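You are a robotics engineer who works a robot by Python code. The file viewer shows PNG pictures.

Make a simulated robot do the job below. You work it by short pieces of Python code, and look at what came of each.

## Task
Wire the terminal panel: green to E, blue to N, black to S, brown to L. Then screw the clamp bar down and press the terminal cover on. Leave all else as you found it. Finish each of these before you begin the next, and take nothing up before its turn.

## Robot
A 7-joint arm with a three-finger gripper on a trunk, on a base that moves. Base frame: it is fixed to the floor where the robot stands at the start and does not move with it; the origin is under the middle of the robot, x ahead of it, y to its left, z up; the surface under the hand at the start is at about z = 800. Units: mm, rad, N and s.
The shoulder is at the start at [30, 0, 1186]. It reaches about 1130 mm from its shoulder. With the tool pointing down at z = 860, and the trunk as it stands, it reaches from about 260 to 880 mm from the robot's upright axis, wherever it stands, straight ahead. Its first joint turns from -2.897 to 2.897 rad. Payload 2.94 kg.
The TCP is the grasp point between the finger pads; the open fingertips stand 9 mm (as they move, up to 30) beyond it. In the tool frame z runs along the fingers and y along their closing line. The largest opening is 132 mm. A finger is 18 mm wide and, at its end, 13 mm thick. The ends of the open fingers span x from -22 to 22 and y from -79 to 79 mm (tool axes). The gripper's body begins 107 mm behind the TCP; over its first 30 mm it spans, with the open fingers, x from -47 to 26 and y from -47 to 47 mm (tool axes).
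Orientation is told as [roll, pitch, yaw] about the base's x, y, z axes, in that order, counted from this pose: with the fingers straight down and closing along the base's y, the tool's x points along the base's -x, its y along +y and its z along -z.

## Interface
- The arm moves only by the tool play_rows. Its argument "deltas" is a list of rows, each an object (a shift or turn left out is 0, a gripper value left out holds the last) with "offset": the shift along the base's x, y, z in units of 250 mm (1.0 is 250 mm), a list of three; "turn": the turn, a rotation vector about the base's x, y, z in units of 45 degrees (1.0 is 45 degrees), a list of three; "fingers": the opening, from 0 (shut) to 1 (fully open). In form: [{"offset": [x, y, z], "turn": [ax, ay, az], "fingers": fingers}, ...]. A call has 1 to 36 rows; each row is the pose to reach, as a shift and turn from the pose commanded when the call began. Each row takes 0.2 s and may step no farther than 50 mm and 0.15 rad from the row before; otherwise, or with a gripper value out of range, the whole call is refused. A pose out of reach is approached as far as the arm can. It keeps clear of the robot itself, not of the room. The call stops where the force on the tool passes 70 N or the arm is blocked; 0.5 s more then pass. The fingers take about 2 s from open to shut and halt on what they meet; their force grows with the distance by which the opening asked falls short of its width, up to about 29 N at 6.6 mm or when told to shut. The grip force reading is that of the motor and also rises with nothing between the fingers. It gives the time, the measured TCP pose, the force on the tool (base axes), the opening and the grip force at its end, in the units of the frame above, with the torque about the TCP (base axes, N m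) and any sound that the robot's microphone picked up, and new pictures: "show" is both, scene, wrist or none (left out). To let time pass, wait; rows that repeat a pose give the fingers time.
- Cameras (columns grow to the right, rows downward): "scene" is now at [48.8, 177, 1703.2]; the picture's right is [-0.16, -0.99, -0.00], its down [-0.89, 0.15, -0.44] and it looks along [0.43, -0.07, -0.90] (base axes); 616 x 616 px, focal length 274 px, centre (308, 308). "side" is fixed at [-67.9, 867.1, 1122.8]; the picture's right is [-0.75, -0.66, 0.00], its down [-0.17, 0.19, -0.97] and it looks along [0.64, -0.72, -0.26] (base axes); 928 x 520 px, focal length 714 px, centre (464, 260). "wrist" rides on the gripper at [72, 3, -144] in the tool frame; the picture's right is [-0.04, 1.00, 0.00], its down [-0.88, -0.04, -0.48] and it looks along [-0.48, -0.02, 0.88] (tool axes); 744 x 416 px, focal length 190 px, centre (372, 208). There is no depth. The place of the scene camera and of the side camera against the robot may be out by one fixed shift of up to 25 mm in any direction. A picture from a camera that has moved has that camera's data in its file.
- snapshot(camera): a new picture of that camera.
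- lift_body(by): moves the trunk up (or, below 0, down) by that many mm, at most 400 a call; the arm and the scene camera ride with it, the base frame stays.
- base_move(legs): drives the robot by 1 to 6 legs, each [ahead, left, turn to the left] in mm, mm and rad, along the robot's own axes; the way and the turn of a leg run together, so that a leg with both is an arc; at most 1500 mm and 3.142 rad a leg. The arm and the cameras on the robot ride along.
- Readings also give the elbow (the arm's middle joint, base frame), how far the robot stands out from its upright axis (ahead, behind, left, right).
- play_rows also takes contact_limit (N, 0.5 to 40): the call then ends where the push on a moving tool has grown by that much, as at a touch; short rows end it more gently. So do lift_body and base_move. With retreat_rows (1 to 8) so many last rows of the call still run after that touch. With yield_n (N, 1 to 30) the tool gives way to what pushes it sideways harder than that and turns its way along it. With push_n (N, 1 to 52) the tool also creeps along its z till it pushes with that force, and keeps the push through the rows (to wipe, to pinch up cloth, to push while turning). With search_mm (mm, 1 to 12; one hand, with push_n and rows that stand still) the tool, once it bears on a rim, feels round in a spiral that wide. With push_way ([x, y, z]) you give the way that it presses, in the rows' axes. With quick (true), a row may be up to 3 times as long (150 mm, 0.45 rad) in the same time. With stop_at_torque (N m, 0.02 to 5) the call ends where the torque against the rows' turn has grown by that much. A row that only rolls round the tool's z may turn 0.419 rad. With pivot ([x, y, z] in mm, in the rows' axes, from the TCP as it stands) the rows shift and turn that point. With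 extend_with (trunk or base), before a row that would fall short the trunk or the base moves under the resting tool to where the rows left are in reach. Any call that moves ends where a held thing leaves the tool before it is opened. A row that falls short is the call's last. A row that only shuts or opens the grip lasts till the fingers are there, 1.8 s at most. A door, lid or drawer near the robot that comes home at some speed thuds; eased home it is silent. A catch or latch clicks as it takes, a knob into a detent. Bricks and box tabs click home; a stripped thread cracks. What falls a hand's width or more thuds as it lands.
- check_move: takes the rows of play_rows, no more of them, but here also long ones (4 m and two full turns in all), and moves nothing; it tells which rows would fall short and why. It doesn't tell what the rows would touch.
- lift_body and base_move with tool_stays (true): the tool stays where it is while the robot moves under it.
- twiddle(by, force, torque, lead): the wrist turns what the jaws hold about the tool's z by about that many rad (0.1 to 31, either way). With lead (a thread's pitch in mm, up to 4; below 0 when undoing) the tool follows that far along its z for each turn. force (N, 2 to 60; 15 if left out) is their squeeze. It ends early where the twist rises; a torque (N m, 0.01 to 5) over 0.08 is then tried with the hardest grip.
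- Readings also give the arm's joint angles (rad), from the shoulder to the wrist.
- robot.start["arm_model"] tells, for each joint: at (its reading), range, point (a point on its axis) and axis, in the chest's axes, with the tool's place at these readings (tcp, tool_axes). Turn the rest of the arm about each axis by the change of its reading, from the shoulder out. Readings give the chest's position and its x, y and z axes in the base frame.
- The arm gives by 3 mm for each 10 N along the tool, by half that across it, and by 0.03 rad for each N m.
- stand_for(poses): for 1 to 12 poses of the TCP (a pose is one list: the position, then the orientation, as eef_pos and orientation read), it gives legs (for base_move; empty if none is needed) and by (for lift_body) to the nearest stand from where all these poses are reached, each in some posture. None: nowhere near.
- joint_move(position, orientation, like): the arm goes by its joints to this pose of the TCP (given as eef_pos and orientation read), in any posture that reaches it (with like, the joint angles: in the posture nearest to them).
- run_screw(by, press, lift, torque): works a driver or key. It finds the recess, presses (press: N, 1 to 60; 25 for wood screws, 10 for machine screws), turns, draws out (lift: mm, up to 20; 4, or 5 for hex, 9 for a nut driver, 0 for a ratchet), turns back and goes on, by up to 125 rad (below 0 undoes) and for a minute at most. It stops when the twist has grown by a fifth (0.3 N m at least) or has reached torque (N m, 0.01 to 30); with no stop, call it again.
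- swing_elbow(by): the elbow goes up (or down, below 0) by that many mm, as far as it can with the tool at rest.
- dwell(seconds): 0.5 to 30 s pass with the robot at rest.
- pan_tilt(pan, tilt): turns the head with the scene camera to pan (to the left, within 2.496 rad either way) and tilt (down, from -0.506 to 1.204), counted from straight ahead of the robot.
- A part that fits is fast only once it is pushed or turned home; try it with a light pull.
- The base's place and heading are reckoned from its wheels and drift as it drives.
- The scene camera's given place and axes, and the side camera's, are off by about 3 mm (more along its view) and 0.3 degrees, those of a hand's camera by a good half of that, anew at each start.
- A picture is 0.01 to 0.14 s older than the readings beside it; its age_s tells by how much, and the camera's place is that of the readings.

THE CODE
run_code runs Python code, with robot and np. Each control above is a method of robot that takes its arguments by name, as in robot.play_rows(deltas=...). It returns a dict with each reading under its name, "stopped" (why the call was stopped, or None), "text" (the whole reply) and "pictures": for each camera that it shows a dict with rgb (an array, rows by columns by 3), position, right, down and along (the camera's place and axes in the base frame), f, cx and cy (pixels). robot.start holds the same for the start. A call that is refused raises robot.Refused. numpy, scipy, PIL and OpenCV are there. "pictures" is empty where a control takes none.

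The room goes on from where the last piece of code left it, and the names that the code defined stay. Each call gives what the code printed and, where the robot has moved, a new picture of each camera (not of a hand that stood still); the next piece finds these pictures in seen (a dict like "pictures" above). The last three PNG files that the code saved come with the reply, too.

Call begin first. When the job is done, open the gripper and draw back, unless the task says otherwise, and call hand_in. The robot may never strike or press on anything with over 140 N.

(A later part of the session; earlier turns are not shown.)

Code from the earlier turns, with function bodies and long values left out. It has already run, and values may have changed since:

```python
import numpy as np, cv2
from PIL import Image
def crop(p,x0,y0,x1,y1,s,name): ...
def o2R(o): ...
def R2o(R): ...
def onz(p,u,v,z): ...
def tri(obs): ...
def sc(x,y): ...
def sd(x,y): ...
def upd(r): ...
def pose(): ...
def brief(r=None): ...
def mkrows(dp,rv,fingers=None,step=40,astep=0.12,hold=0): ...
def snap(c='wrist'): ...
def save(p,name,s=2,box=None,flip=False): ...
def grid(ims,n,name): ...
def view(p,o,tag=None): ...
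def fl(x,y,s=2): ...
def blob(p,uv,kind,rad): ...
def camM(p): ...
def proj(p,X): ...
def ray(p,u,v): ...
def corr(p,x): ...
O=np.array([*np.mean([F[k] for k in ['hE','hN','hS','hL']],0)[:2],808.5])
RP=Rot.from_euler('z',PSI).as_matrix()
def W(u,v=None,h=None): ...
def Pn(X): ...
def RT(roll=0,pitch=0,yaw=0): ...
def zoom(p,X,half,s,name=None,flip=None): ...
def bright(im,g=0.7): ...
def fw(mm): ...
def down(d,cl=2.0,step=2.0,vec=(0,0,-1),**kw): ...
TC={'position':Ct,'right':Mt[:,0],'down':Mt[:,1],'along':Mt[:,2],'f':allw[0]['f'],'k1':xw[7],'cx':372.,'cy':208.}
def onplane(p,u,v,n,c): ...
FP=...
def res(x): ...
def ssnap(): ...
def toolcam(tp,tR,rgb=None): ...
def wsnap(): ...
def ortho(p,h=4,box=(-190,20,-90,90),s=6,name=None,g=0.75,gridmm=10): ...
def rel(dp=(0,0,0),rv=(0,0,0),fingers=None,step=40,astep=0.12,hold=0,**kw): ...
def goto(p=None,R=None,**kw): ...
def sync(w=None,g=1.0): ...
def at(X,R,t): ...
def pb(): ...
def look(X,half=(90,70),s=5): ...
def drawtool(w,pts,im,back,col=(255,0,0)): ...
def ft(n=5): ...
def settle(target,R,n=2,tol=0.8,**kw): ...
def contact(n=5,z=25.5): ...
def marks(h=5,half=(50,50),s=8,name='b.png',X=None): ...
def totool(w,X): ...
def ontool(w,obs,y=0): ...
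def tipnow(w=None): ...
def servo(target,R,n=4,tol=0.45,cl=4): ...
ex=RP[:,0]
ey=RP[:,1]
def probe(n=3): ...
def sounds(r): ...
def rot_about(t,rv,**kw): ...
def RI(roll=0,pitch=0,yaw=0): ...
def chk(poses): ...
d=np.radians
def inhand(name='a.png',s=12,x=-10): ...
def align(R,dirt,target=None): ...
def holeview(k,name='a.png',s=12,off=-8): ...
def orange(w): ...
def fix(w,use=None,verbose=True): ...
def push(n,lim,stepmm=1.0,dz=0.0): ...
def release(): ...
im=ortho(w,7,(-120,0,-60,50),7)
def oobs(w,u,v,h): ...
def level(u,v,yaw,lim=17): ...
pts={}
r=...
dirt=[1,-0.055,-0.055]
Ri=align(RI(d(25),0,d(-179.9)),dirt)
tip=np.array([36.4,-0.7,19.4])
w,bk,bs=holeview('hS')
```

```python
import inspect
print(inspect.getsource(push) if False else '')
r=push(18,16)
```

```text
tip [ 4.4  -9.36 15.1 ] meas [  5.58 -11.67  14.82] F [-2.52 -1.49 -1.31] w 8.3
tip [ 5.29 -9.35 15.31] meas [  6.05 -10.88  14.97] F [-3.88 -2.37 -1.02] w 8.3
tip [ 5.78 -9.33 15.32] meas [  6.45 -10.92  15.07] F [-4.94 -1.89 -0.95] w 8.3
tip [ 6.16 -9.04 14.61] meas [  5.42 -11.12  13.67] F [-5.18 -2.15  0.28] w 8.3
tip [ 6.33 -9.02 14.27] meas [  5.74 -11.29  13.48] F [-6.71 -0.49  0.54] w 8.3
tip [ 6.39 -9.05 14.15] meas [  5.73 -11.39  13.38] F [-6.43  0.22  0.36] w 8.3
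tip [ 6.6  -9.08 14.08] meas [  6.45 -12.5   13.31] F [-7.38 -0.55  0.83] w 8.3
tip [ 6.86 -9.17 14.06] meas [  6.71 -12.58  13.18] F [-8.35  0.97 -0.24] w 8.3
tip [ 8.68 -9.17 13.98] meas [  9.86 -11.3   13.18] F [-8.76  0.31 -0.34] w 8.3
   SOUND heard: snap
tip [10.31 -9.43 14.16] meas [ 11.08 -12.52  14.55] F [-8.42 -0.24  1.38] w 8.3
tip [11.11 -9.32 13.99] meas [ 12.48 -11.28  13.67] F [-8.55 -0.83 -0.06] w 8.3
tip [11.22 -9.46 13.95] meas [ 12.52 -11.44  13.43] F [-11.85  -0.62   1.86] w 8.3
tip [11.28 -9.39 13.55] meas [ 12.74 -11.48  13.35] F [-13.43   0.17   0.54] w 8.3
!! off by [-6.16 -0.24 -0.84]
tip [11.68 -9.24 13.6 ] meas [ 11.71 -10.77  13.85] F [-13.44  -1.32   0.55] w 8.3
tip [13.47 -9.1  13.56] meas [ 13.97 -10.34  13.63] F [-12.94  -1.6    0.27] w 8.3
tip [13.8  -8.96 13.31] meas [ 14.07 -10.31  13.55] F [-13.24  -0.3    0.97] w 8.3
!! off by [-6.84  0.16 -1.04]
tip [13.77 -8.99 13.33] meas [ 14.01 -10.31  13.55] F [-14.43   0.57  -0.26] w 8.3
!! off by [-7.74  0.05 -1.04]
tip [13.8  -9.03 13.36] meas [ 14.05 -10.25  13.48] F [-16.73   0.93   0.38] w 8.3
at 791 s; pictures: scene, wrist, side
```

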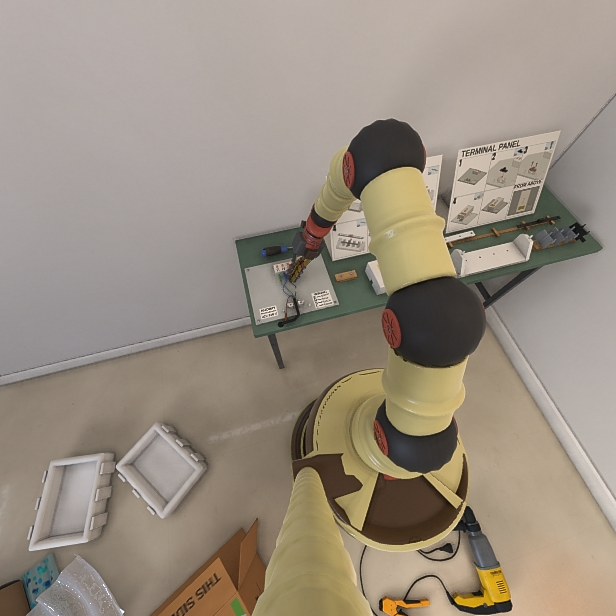

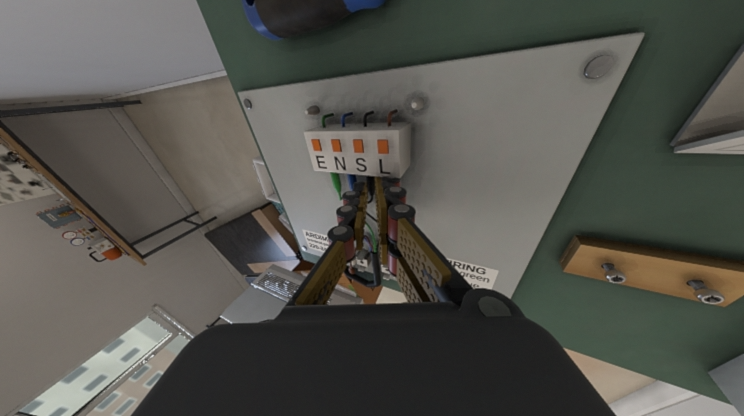

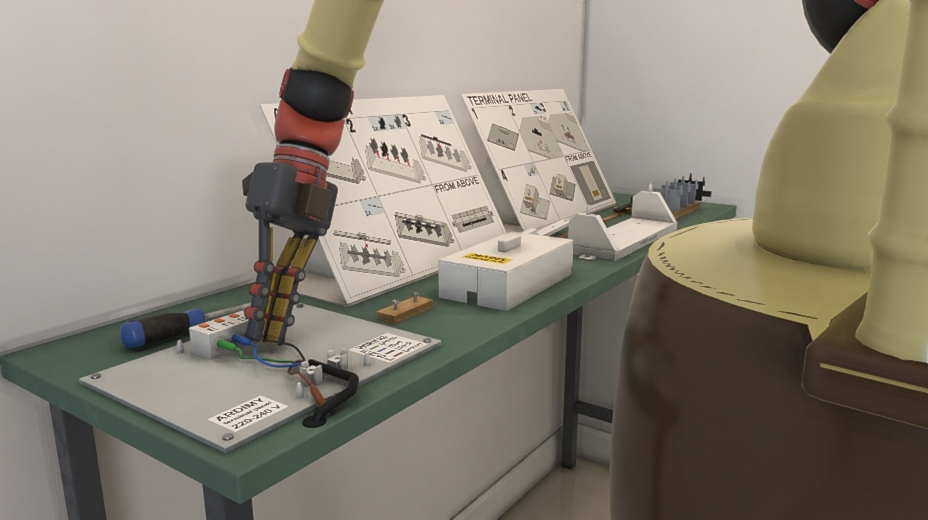

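```python
r=release()
```

```text
pull [14.03 -9.66 14.96] [-1.58 -0.57 -2.2 ]
pull [13.97 -9.68 15.04] [ 1.55 -0.54 -1.72]
pull [14.01 -9.84 15.62] [ 5.29 -1.24 -3.73]
[ 0.46 -1.14 -1.59]
t 796.8 P [-20.94 -17.59  35.8 ] cmd [-20.64 -19.35  34.94] rpy [-24.81  -4.07 178.61] F [-2.36 -0.5   0.99] T [-0.01, 0.01, 0.03] w 12.8 0.0 | None
t 798.0 P [-21.01 -24.12  45.5 ] cmd [-20.98 -24.44  45.79] rpy [-24.81  -3.95 178.5 ] F [-0.17  0.32 -0.5 ] T [0.0, -0.01, -0.03] w 13.3 0.1 | None
at 799 s; pictures: scene, wrist, side
```

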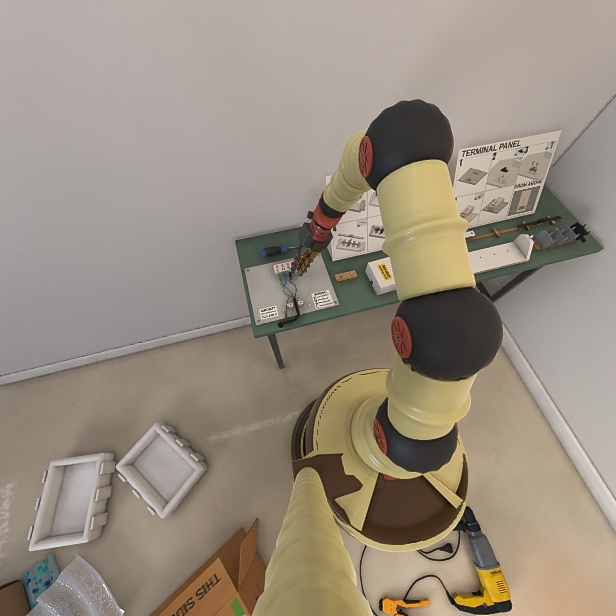

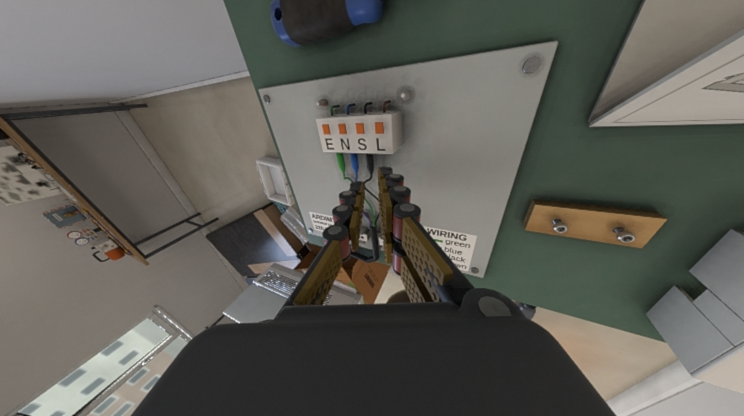

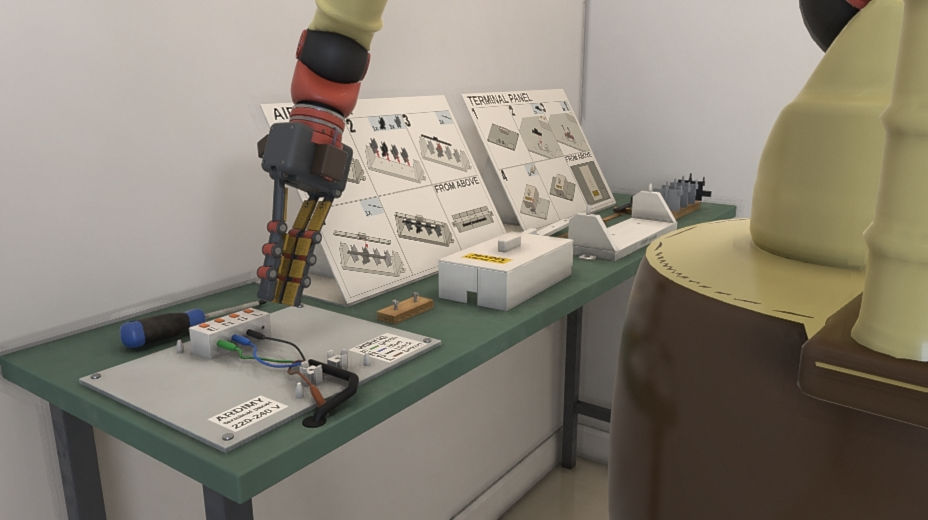

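```python
import inspect
goto(W(-40,0,80),RT(0,0,d(-90)))
goto(W(-100,30,80),RT())
pb()
```

```text
t 805.9 P [-98.94  30.18  79.1 ] cmd [-100.   30.   80.] rpy [-0.34  0.06 -0.11] F [-0.2   0.02  0.2 ] T [0.04, -0.03, -0.02] w 13.3 0.1 | None
at 806 s; pictures: scene, wrist, side
```

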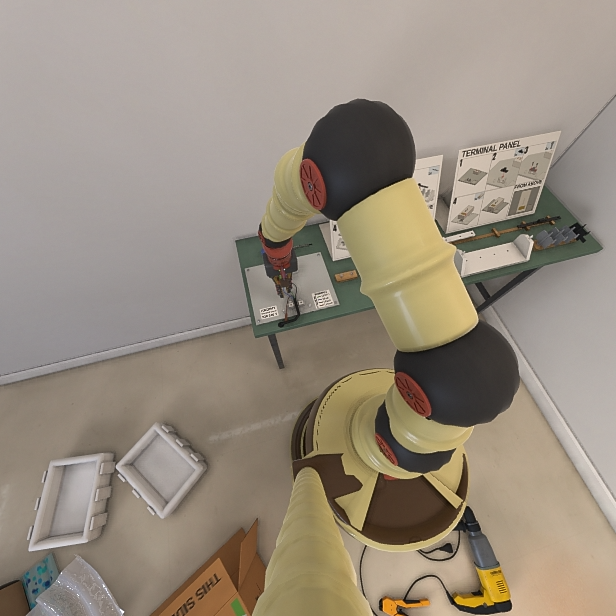

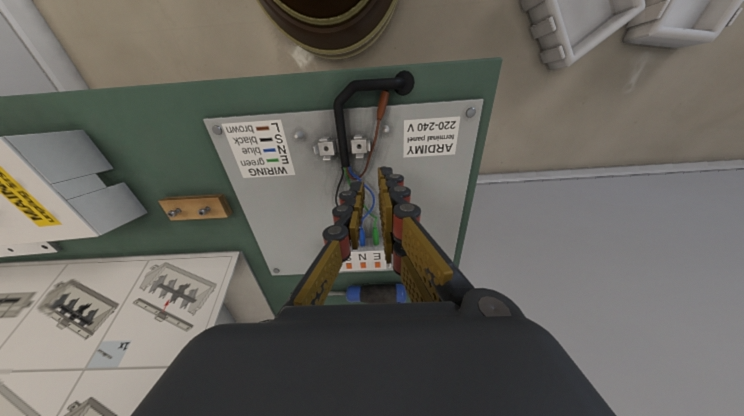

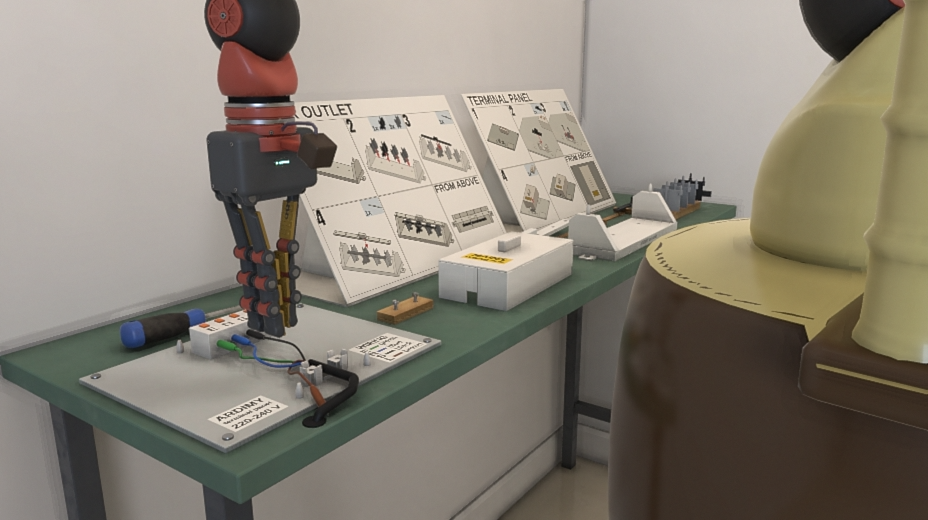

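```python
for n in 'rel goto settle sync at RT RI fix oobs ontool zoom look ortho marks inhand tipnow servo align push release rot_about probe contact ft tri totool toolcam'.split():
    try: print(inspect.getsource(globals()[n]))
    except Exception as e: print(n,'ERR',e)
print(FP)
goto(W(-120,40,52),RT(),hold=2);pb()
w=wsnap()
try: w=fix(w) or w
except Exception as e: print(e)
ortho(w,5,(-215,-85,-40,90),7,'a.png')
im,_=look([-150,35,8],(70,50),7);im.save('b.png')
```

```text
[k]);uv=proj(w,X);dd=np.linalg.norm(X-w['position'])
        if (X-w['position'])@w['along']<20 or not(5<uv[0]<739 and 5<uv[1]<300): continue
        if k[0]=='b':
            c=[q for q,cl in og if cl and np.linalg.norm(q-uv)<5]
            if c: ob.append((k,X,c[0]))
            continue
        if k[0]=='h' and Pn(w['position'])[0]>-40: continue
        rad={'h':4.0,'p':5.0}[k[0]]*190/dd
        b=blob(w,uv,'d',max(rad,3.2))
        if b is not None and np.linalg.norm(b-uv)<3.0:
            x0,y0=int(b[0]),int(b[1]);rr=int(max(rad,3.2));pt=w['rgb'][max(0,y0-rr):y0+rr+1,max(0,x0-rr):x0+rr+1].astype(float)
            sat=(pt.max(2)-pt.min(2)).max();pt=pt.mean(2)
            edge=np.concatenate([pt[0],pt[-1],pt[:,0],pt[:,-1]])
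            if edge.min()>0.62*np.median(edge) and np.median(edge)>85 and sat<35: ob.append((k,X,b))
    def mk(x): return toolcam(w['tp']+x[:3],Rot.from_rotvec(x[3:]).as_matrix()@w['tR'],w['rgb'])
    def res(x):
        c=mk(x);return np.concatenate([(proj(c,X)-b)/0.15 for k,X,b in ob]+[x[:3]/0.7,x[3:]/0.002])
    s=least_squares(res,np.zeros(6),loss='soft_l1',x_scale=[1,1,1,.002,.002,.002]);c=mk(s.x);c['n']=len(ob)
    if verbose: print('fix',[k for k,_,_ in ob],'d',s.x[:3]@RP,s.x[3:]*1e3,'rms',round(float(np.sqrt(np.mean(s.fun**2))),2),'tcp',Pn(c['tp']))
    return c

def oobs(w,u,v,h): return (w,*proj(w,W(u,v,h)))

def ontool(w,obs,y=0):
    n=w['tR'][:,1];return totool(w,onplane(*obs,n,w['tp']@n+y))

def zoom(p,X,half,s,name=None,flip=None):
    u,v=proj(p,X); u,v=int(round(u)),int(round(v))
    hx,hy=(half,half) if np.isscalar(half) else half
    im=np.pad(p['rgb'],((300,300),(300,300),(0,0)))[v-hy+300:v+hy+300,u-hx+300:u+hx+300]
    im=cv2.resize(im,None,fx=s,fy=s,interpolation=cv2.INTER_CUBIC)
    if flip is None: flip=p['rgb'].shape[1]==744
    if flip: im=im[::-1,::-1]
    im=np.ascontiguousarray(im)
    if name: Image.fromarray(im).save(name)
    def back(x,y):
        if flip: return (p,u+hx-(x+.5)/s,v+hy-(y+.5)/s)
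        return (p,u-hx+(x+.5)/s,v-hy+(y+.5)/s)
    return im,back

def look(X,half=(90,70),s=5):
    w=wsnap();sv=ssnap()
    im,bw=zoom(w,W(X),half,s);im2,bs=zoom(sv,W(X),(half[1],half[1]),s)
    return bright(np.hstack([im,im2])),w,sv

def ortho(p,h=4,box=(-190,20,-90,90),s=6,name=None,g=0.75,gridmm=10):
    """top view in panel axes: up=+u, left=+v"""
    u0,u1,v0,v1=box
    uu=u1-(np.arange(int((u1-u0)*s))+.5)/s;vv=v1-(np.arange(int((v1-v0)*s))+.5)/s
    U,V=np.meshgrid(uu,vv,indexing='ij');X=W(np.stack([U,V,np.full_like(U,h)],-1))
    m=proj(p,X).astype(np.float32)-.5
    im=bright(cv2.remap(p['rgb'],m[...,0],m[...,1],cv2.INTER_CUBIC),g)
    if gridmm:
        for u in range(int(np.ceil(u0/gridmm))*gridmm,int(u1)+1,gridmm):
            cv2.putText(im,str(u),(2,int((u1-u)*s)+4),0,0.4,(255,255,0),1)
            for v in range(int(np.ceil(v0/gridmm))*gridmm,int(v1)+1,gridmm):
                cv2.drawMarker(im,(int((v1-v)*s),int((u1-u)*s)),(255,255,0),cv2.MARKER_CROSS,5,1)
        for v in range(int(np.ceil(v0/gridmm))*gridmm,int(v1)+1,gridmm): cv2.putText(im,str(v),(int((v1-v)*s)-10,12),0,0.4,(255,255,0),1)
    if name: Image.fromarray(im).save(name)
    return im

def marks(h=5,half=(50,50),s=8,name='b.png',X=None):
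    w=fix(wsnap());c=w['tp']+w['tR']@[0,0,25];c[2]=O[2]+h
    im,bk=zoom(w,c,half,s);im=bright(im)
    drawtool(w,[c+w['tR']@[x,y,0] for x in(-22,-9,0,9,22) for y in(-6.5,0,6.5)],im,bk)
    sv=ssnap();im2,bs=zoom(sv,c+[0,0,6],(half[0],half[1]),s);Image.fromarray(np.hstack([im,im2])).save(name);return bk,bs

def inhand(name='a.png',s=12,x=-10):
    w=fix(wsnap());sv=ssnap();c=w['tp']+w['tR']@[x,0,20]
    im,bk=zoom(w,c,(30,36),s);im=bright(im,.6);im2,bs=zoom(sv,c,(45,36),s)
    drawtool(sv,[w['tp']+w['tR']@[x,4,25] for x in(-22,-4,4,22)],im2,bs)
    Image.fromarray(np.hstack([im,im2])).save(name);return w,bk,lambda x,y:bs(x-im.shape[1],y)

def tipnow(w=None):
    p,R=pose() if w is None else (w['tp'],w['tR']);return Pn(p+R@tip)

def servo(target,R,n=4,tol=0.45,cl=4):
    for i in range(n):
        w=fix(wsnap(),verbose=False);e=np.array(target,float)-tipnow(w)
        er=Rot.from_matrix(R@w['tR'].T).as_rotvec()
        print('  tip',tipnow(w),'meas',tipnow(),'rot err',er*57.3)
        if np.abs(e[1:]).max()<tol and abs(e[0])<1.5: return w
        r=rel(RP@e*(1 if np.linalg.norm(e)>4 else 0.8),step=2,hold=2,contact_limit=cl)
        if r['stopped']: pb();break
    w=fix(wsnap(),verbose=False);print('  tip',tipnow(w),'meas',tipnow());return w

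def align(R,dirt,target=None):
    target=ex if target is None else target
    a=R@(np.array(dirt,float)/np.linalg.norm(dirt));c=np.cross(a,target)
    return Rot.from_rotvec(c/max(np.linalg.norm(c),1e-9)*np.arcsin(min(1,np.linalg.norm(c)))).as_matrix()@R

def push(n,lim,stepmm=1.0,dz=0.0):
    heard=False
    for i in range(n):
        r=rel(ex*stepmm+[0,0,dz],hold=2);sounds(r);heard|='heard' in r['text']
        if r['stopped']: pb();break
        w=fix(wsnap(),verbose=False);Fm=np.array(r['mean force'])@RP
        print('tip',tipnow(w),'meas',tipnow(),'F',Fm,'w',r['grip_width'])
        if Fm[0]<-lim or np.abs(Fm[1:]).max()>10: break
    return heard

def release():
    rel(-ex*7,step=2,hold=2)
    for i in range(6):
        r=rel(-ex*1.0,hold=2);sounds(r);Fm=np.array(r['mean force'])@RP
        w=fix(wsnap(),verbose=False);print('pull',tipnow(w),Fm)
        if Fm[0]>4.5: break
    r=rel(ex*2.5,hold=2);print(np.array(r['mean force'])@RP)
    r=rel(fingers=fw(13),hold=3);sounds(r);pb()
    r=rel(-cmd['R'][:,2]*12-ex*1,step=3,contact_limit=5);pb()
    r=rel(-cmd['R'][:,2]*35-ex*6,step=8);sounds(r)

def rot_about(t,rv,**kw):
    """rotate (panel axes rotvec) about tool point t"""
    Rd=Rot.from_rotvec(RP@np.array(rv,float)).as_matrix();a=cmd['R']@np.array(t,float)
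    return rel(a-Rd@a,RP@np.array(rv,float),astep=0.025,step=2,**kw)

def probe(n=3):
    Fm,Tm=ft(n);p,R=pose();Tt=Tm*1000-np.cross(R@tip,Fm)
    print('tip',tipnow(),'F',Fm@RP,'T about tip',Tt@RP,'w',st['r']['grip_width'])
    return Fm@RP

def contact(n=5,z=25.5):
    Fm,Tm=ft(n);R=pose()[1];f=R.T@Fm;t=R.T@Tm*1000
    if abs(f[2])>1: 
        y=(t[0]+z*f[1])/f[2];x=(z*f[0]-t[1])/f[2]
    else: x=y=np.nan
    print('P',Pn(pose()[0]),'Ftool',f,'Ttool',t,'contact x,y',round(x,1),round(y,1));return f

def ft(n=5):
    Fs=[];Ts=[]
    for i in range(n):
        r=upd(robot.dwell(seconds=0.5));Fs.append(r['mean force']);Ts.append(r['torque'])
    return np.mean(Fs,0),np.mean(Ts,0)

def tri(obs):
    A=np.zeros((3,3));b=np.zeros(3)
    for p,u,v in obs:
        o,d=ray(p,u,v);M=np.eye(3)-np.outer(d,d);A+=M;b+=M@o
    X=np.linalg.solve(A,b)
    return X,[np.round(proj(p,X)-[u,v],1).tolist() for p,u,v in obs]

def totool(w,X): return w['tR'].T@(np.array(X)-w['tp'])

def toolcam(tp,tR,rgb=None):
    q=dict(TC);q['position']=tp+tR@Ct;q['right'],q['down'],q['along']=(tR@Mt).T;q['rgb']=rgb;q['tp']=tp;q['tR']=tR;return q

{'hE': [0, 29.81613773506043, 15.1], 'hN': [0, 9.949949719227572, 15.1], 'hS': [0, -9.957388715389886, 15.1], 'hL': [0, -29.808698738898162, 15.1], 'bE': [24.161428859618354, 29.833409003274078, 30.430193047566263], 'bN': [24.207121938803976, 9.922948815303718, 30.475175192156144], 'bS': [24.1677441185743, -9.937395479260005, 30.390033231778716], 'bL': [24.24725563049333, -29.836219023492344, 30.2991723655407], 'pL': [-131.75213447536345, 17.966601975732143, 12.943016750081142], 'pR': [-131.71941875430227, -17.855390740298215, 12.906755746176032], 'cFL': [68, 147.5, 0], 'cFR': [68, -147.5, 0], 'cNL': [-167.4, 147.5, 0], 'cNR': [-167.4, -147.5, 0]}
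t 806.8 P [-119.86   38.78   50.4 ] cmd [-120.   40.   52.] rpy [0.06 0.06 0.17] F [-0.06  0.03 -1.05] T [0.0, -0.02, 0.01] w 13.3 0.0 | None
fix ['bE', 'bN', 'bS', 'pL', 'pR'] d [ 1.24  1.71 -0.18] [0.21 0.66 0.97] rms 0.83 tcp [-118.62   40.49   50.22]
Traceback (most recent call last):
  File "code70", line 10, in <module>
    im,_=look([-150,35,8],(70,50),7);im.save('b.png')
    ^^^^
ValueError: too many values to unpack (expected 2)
at 807 s; pictures: scene, wrist, side, a.png
```

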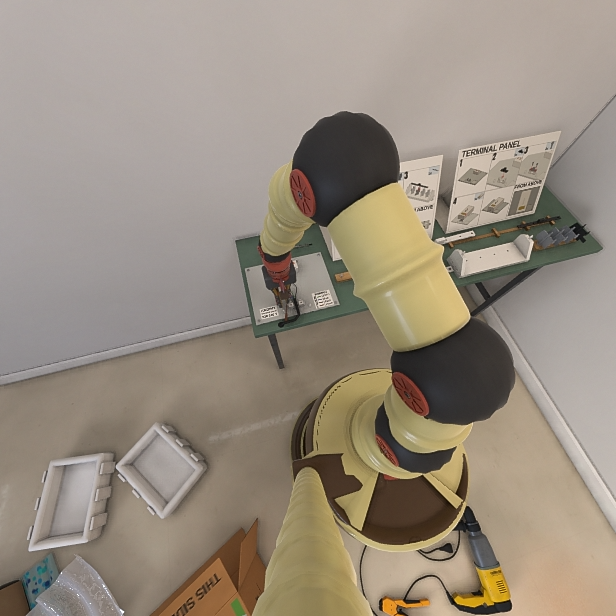

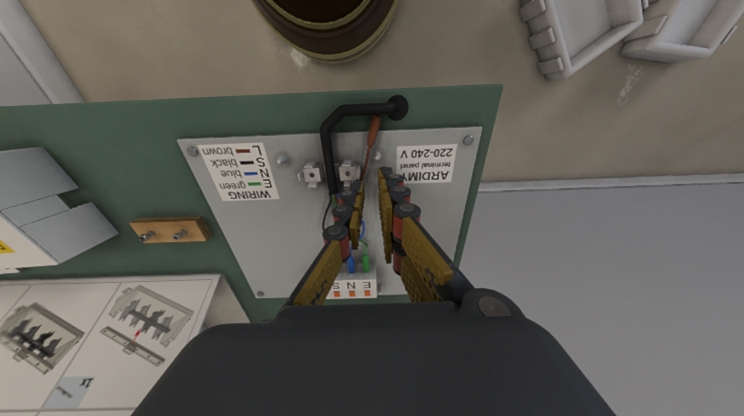

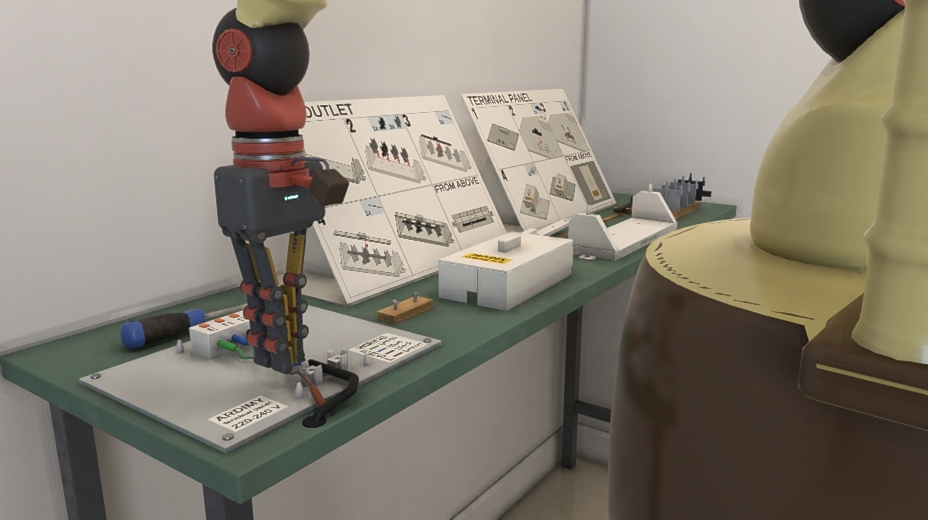

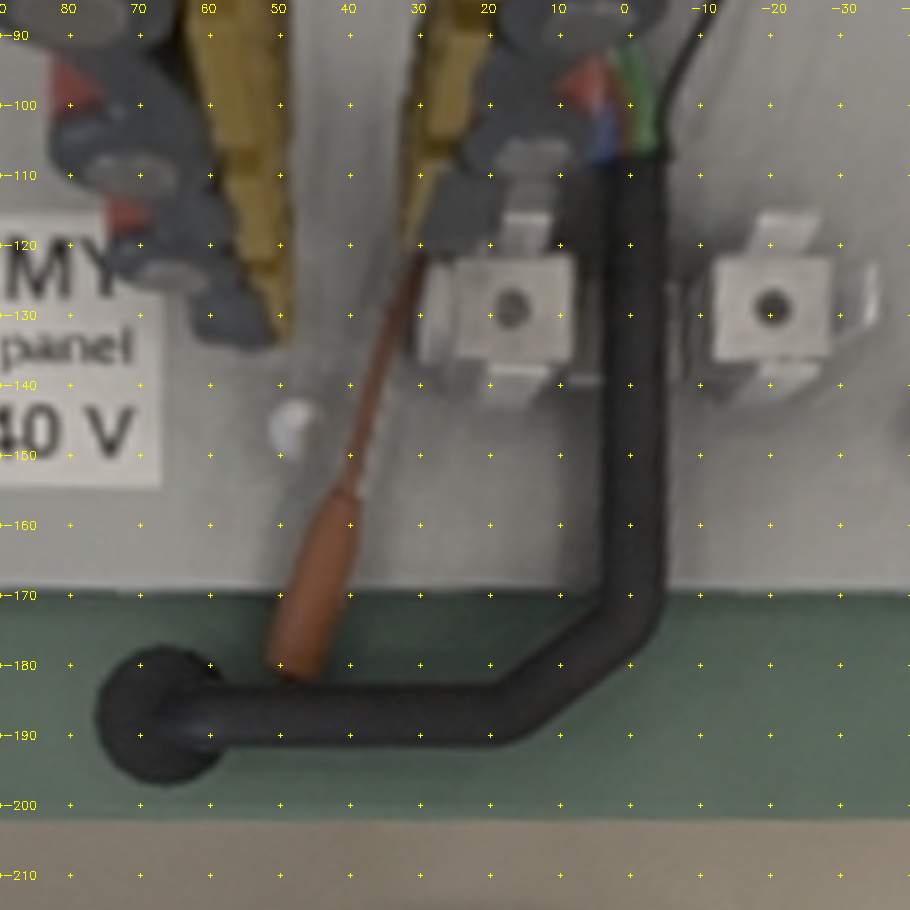

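```python
goto(W(-125,75,70),RT(),hold=2);pb()
w2=fix(wsnap());sv=ssnap()
im,bs=zoom(sv,W(-150,35,8),(60,50),9,'b.png')
ortho(w2,5,(-215,-60,-40,90),6,'a.png')
```

```text
t 807.6 P [-125.03   73.4    68.  ] cmd [-125.   75.   70.] rpy [0.06 0.17 0.17] F [-0.55  0.84  0.18] T [-0.01, 0.01, 0.0] w 13.3 0.0 | None
fix ['hL', 'bE', 'pL', 'pR'] d [-0.66  0.65 -0.25] [-0.55  0.03 -0.31] rms 0.59 tcp [-125.69   74.04   67.75]
at 808 s; pictures: scene, wrist, side, b.png, a.png
```

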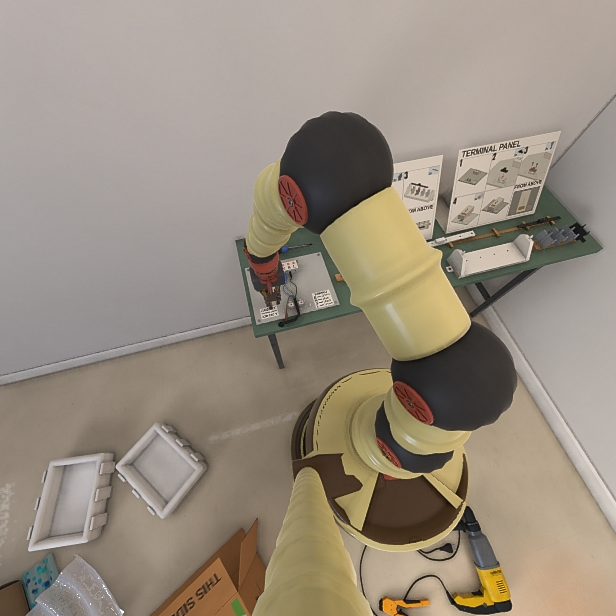

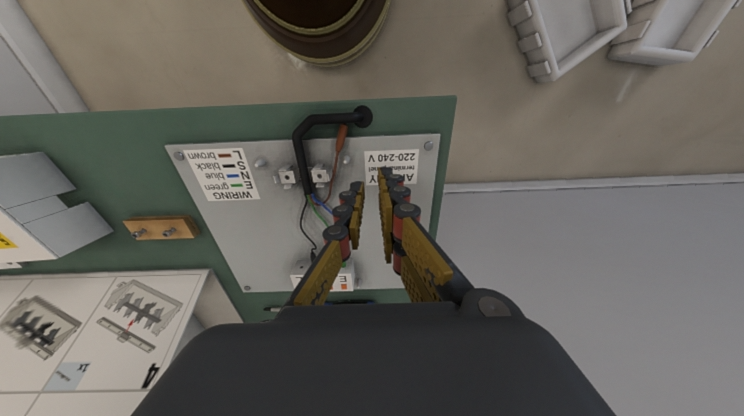

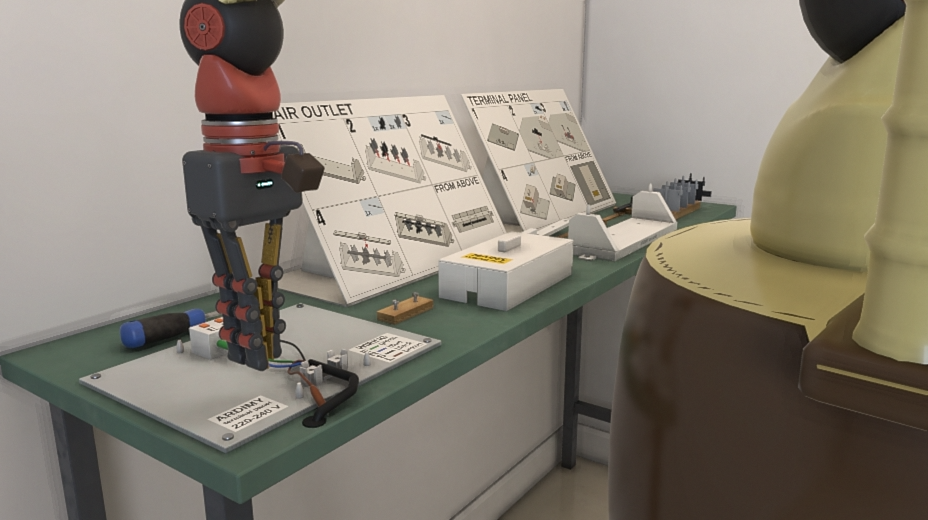

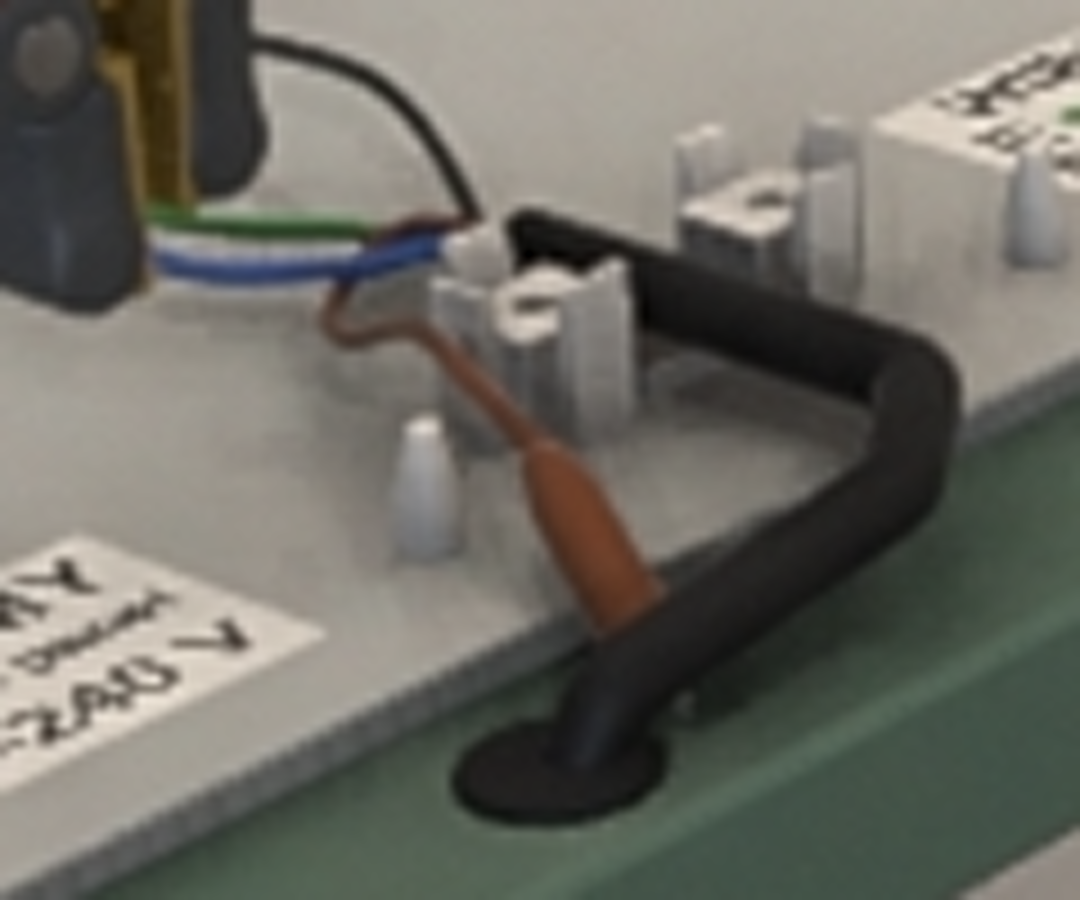

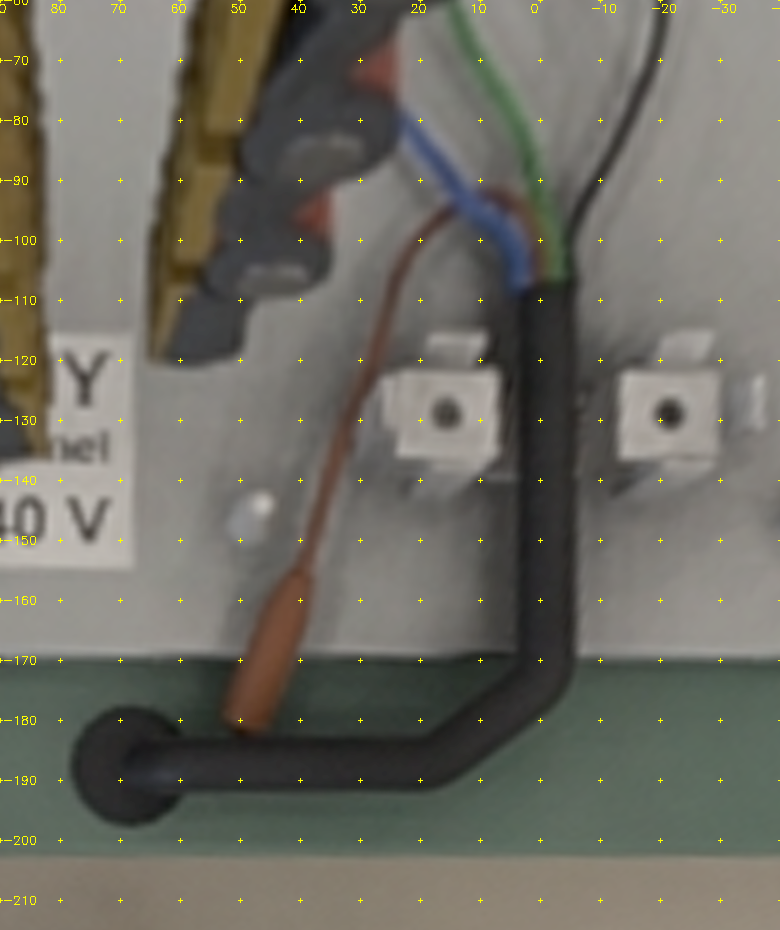

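```python
def T3(name,*obs):
    X,e=tri(list(obs));print(name,Pn(X),e);return Pn(X)
bR=T3('rear',bs(532,445),oobs(w2,-155.3,39.7,5),oobs(w,-155.5,40.3,5))
cp=T3('conepin top',bs(425,420),oobs(w2,-143.8,46.3,5))
print('conepin base',Pn(onz(*bs(428,545),O[2])))
cpR=Pn(onz(*bs(1035,255),O[2]));print('right cone base',cpR)
print('wire kink',T3('kink',bs(410,328),oobs(w2,-124,29.5,5)))
# sleeve axis: intersect planes
def line_from(obsA,obsB):
    ns=[];cs=[]
    for o1,o2 in (obsA,obsB):
        a,da=ray(*o1);_,db=ray(*o2);n=np.cross(da,db);n/=np.linalg.norm(n);ns.append(n);cs.append(n@a)
    return ns,cs
ns,cs=line_from((bs(545,465),bs(632,615)),(oobs(w2,-158,40.7,5),oobs(w2,-181,48.7,5)))
for u in(-156,-165,-175,-181,-190):
    X=np.linalg.solve(np.array(ns+[ex]),np.array(cs+[ex@W(u,0,0)]));print(Pn(X))
print('tip?',[Pn(onz(*bs(685,710),O[2]+h)) for h in(-8,-6,-4,-2)])
ns,cs=line_from((bs(880,500),bs(660,650)),(oobs(w2,-187.2,20,5),oobs(w2,-187.2,55,5)))
for v in(20,40,55):
    X=np.linalg.solve(np.array(ns+[ey]),np.array(cs+[ey@W(0,v,0)]));print('cable',Pn(X))
print('grommet',T3('g',bs(560,768),oobs(w2,-187.5,68.5,5),oobs(w,-187.3,66.8,5)))
ortho(w2,8,(-200,-130,10,80),12,'a.png',g=0.55)
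```

```text
rear [-156.58   40.92   12.17] [[0.6, -0.0], [-0.1, 0.2], [0.5, 0.3]]
conepin top [-146.53   47.61   14.88] [[-0.3, -0.0], [-0.2, -0.1]]
conepin base [-145.53   47.13    0.  ]
right cone base [-145.41  -46.95    0.  ]
kink [-127.29   31.88   14.68] [[0.2, -0.1], [0.1, 0.1]]
wire kink [-127.29   31.88   14.68]
[-156.     40.73   11.56]
[-165.     43.28    6.29]
[-175.     46.11    0.44]
[-181.     47.8    -3.08]
[-190.     50.35   -8.35]
tip? [array([-183.37,   46.93,   -8.  ]), array([-186.26,   49.6 ,   -6.  ]), array([-189.16,   52.27,   -4.  ]), array([-192.05,   54.95,   -2.  ])]
cable [-187.31   20.      7.08]
cable [-187.17   40.      4.35]
cable [-187.06   55.      2.3 ]
g [-187.17   67.92   -4.43] [[-0.3, -0.0], [-0.2, -0.1], [-0.0, -0.1]]
grommet [-187.17   67.92   -4.43]
at 808 s; pictures: a.png
```

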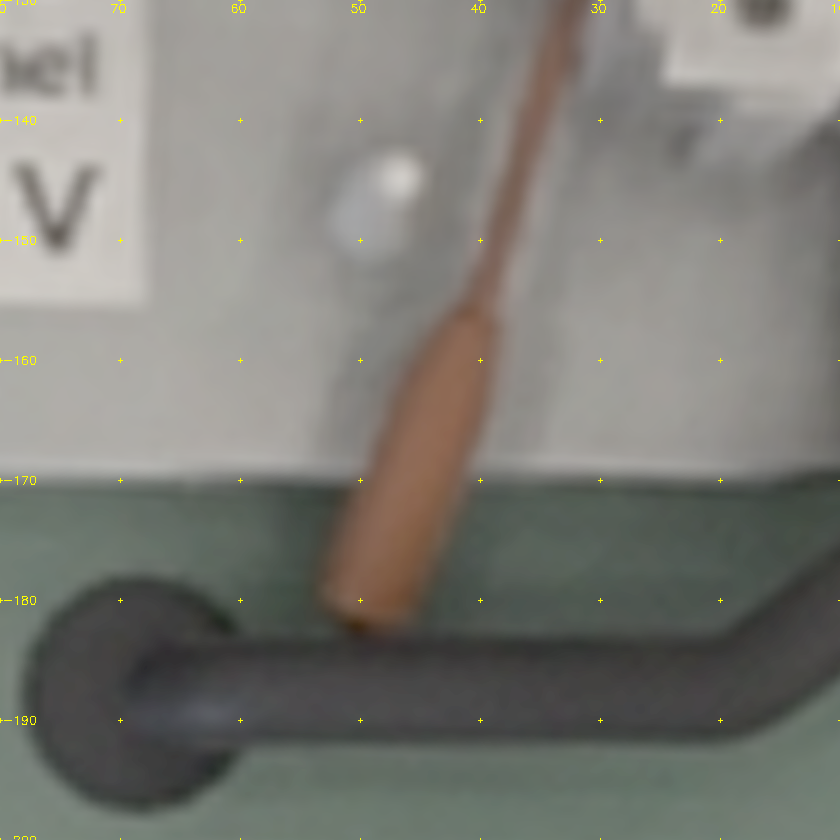

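```python
rear=np.array([-156.5,40.9,12.0]);front=np.array([-181,48.0,-1.3]);ax=(front-rear)/np.linalg.norm(front-rear)
print('len',np.linalg.norm(front-rear),'slope',np.degrees(np.arcsin(ax[2])),'head',np.degrees(np.arctan2(ax[1],ax[0])))
def fingerpts(op):
    P=[]
    for (x0,x1,s) in((-22,-4,1),(4,22,1),(-9,9,-1)):
        X,Y,Z=np.meshgrid(np.linspace(x0,x1,19),s*np.linspace(op/2,op/2+13,14),np.arange(25.3,0,-1.5));P.append(np.stack([X,Y,Z],-1).reshape(-1,3))
    return np.vstack(P)
def clear(p,R,op):
    Q=(p+fingerpts(op)@R.T-O)@RP
    pan=np.where(Q[:,0]>-168.5,Q[:,2],np.hypot(-168.5-Q[:,0],np.maximum(Q[:,2],0))).min()
    tab=(Q[:,2]+6).min()
    r=np.hypot(Q[:,0]+146,Q[:,1]-47.3);rad=np.interp(Q[:,2],[0,8,15],[3.5,3.5,1.5])
    pin=np.where(Q[:,2]<15,r-rad,np.hypot(np.maximum(r-1.5,0),Q[:,2]-15)).min()
    cab=(np.hypot(Q[:,0]+187.2,Q[:,2]-np.interp(Q[:,1],[20,55,68],[7,2.3,0]))-4.2).min()
    return np.round([pan,tab,pin,cab],1)
for pit in(27,31,35,38):
  for rol in(0,8,14):
    R=RT(d(rol),d(-pit),d(-16));g=front-ax*16.5;p=at(g,R,[6.5,0,25.3-2.5])
    print(pit,rol,clear(p,R,13),clear(p,R,8))
R=RT(d(10),d(-35),d(-16));p=at(front-ax*16.5,R,[6.5,0,22.8]);print(Pn(p))
print(chk([(p-R[:,2]*40,R),(p,R)]))
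```

```text
len 28.76716878665678 slope -27.537728778389518 head 163.83862749327957
27 0 [ 0.1  3.1 -1.4  2.3] [ 0.2  3.1 -1.8  1.6]
27 8 [ 2.2  3.9 -1.2  2.1] [ 2.2  3.6 -1.2  1.3]
27 14 [0.2 4.5 0.1 1.9] [0.5 4.  0.2 1.1]
31 0 [-0.7  2.2 -1.   1.9] [-0.2  2.2 -1.2  1.1]
31 8 [1.9 3.  0.4 1.5] [1.9 2.7 0.5 0.8]
31 14 [0.3 3.6 1.3 1.3] [0.5 3.1 1.3 0.5]
35 0 [-1.7  1.4  0.6  1.3] [-1.2  1.4  0.6  0.5]
35 8 [1.3 2.2 1.8 0.9] [1.4 1.9 1.8 0.1]
35 14 [0.2 2.7 2.6 0.6] [ 0.4  2.2  2.6 -0.1]
38 0 [-2.1  0.8  1.6  0.8] [-1.5  0.8  1.6  0. ]
38 8 [0.8 1.5 2.8 0.3] [ 0.9  1.3  2.8 -0.4]
38 14 [0.2 2.1 3.6 0. ] [ 0.3  1.6  3.6 -0.7]
[-175.3    42.2    28.45]
every row is in reach
None
at 808 s; pictures: scene, wrist, side
```

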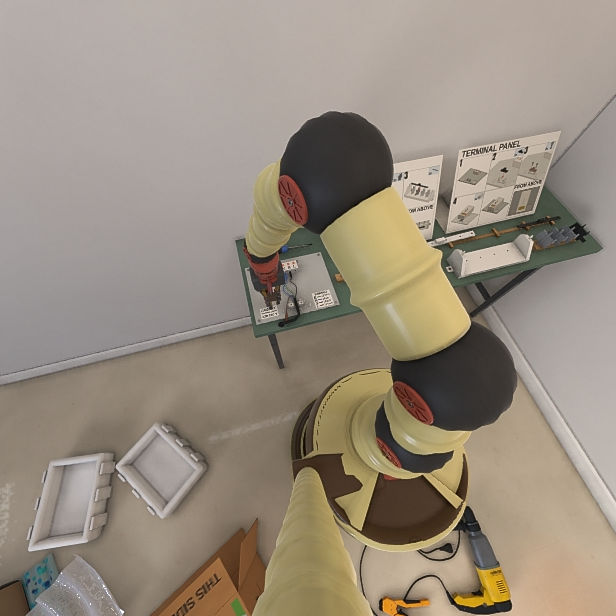

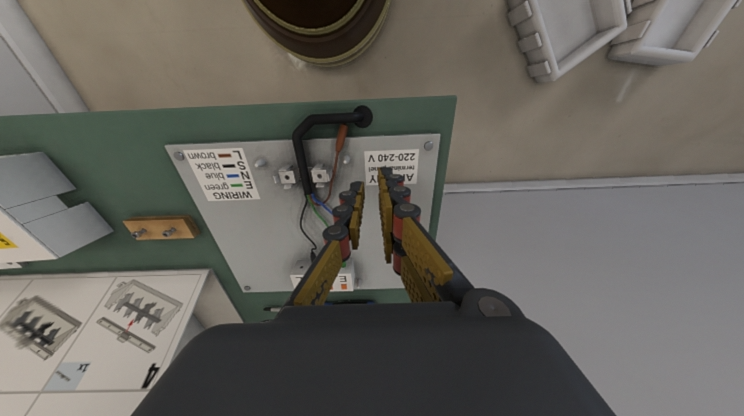

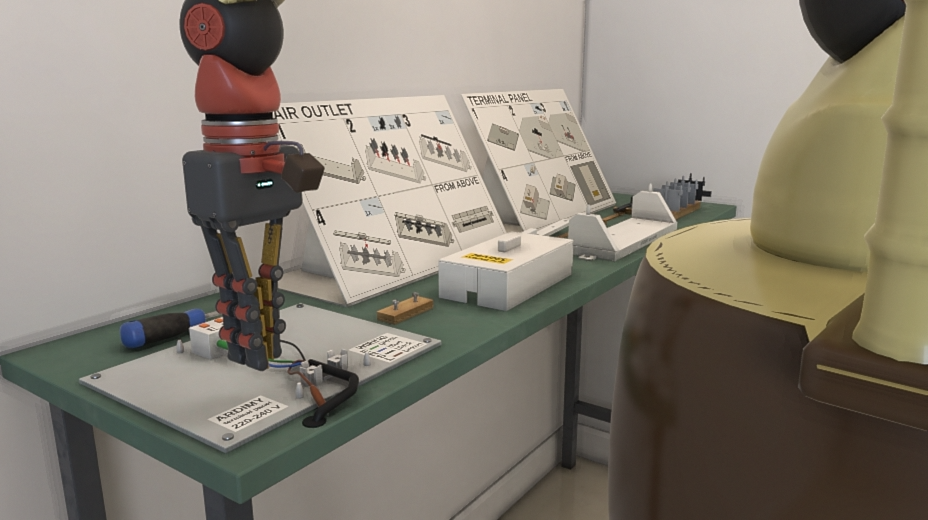

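```python
Rg=RT(d(9),d(-32),d(-16));pg=at(front-ax*16.8,Rg,[6.5,0,22.8])
goto(pg-Rg[:,2]*30+[0,0,25],Rg,step=10,astep=0.08)
r=settle(pg-Rg[:,2]*14+[0,0,3],Rg,step=4,contact_limit=4);pb()
w=fix(wsnap());sv=ssnap()
print('rear',totool(w,W(rear)),'front',totool(w,W(front)))
im,bk=zoom(w,W((rear+front)/2),(36,40),11);im=bright(im,.6)
drawtool(w,[W(rear),W(front)],im,bk)
im2,bs=zoom(sv,W(-165,43,15),(45,40),11);Image.fromarray(np.hstack([im,im2])).save('a.png')
```

```text
t 814.4 P [-181.65   42.15   43.4 ] cmd [-181.68   41.85   44.35] rpy [  8.88 -31.97 -15.76] F [-0.27  0.15  0.31] T [0.03, 0.02, 0.0] w 13.3 0.1 | None
fix [] d [0. 0. 0.] [0. 0. 0.] rms 0.0 tcp [-181.65   42.15   43.4 ]
rear [-4.19 -0.56 40.02] front [24.49 -0.04 37.86]
at 814 s; pictures: scene, wrist, side, a.png
```

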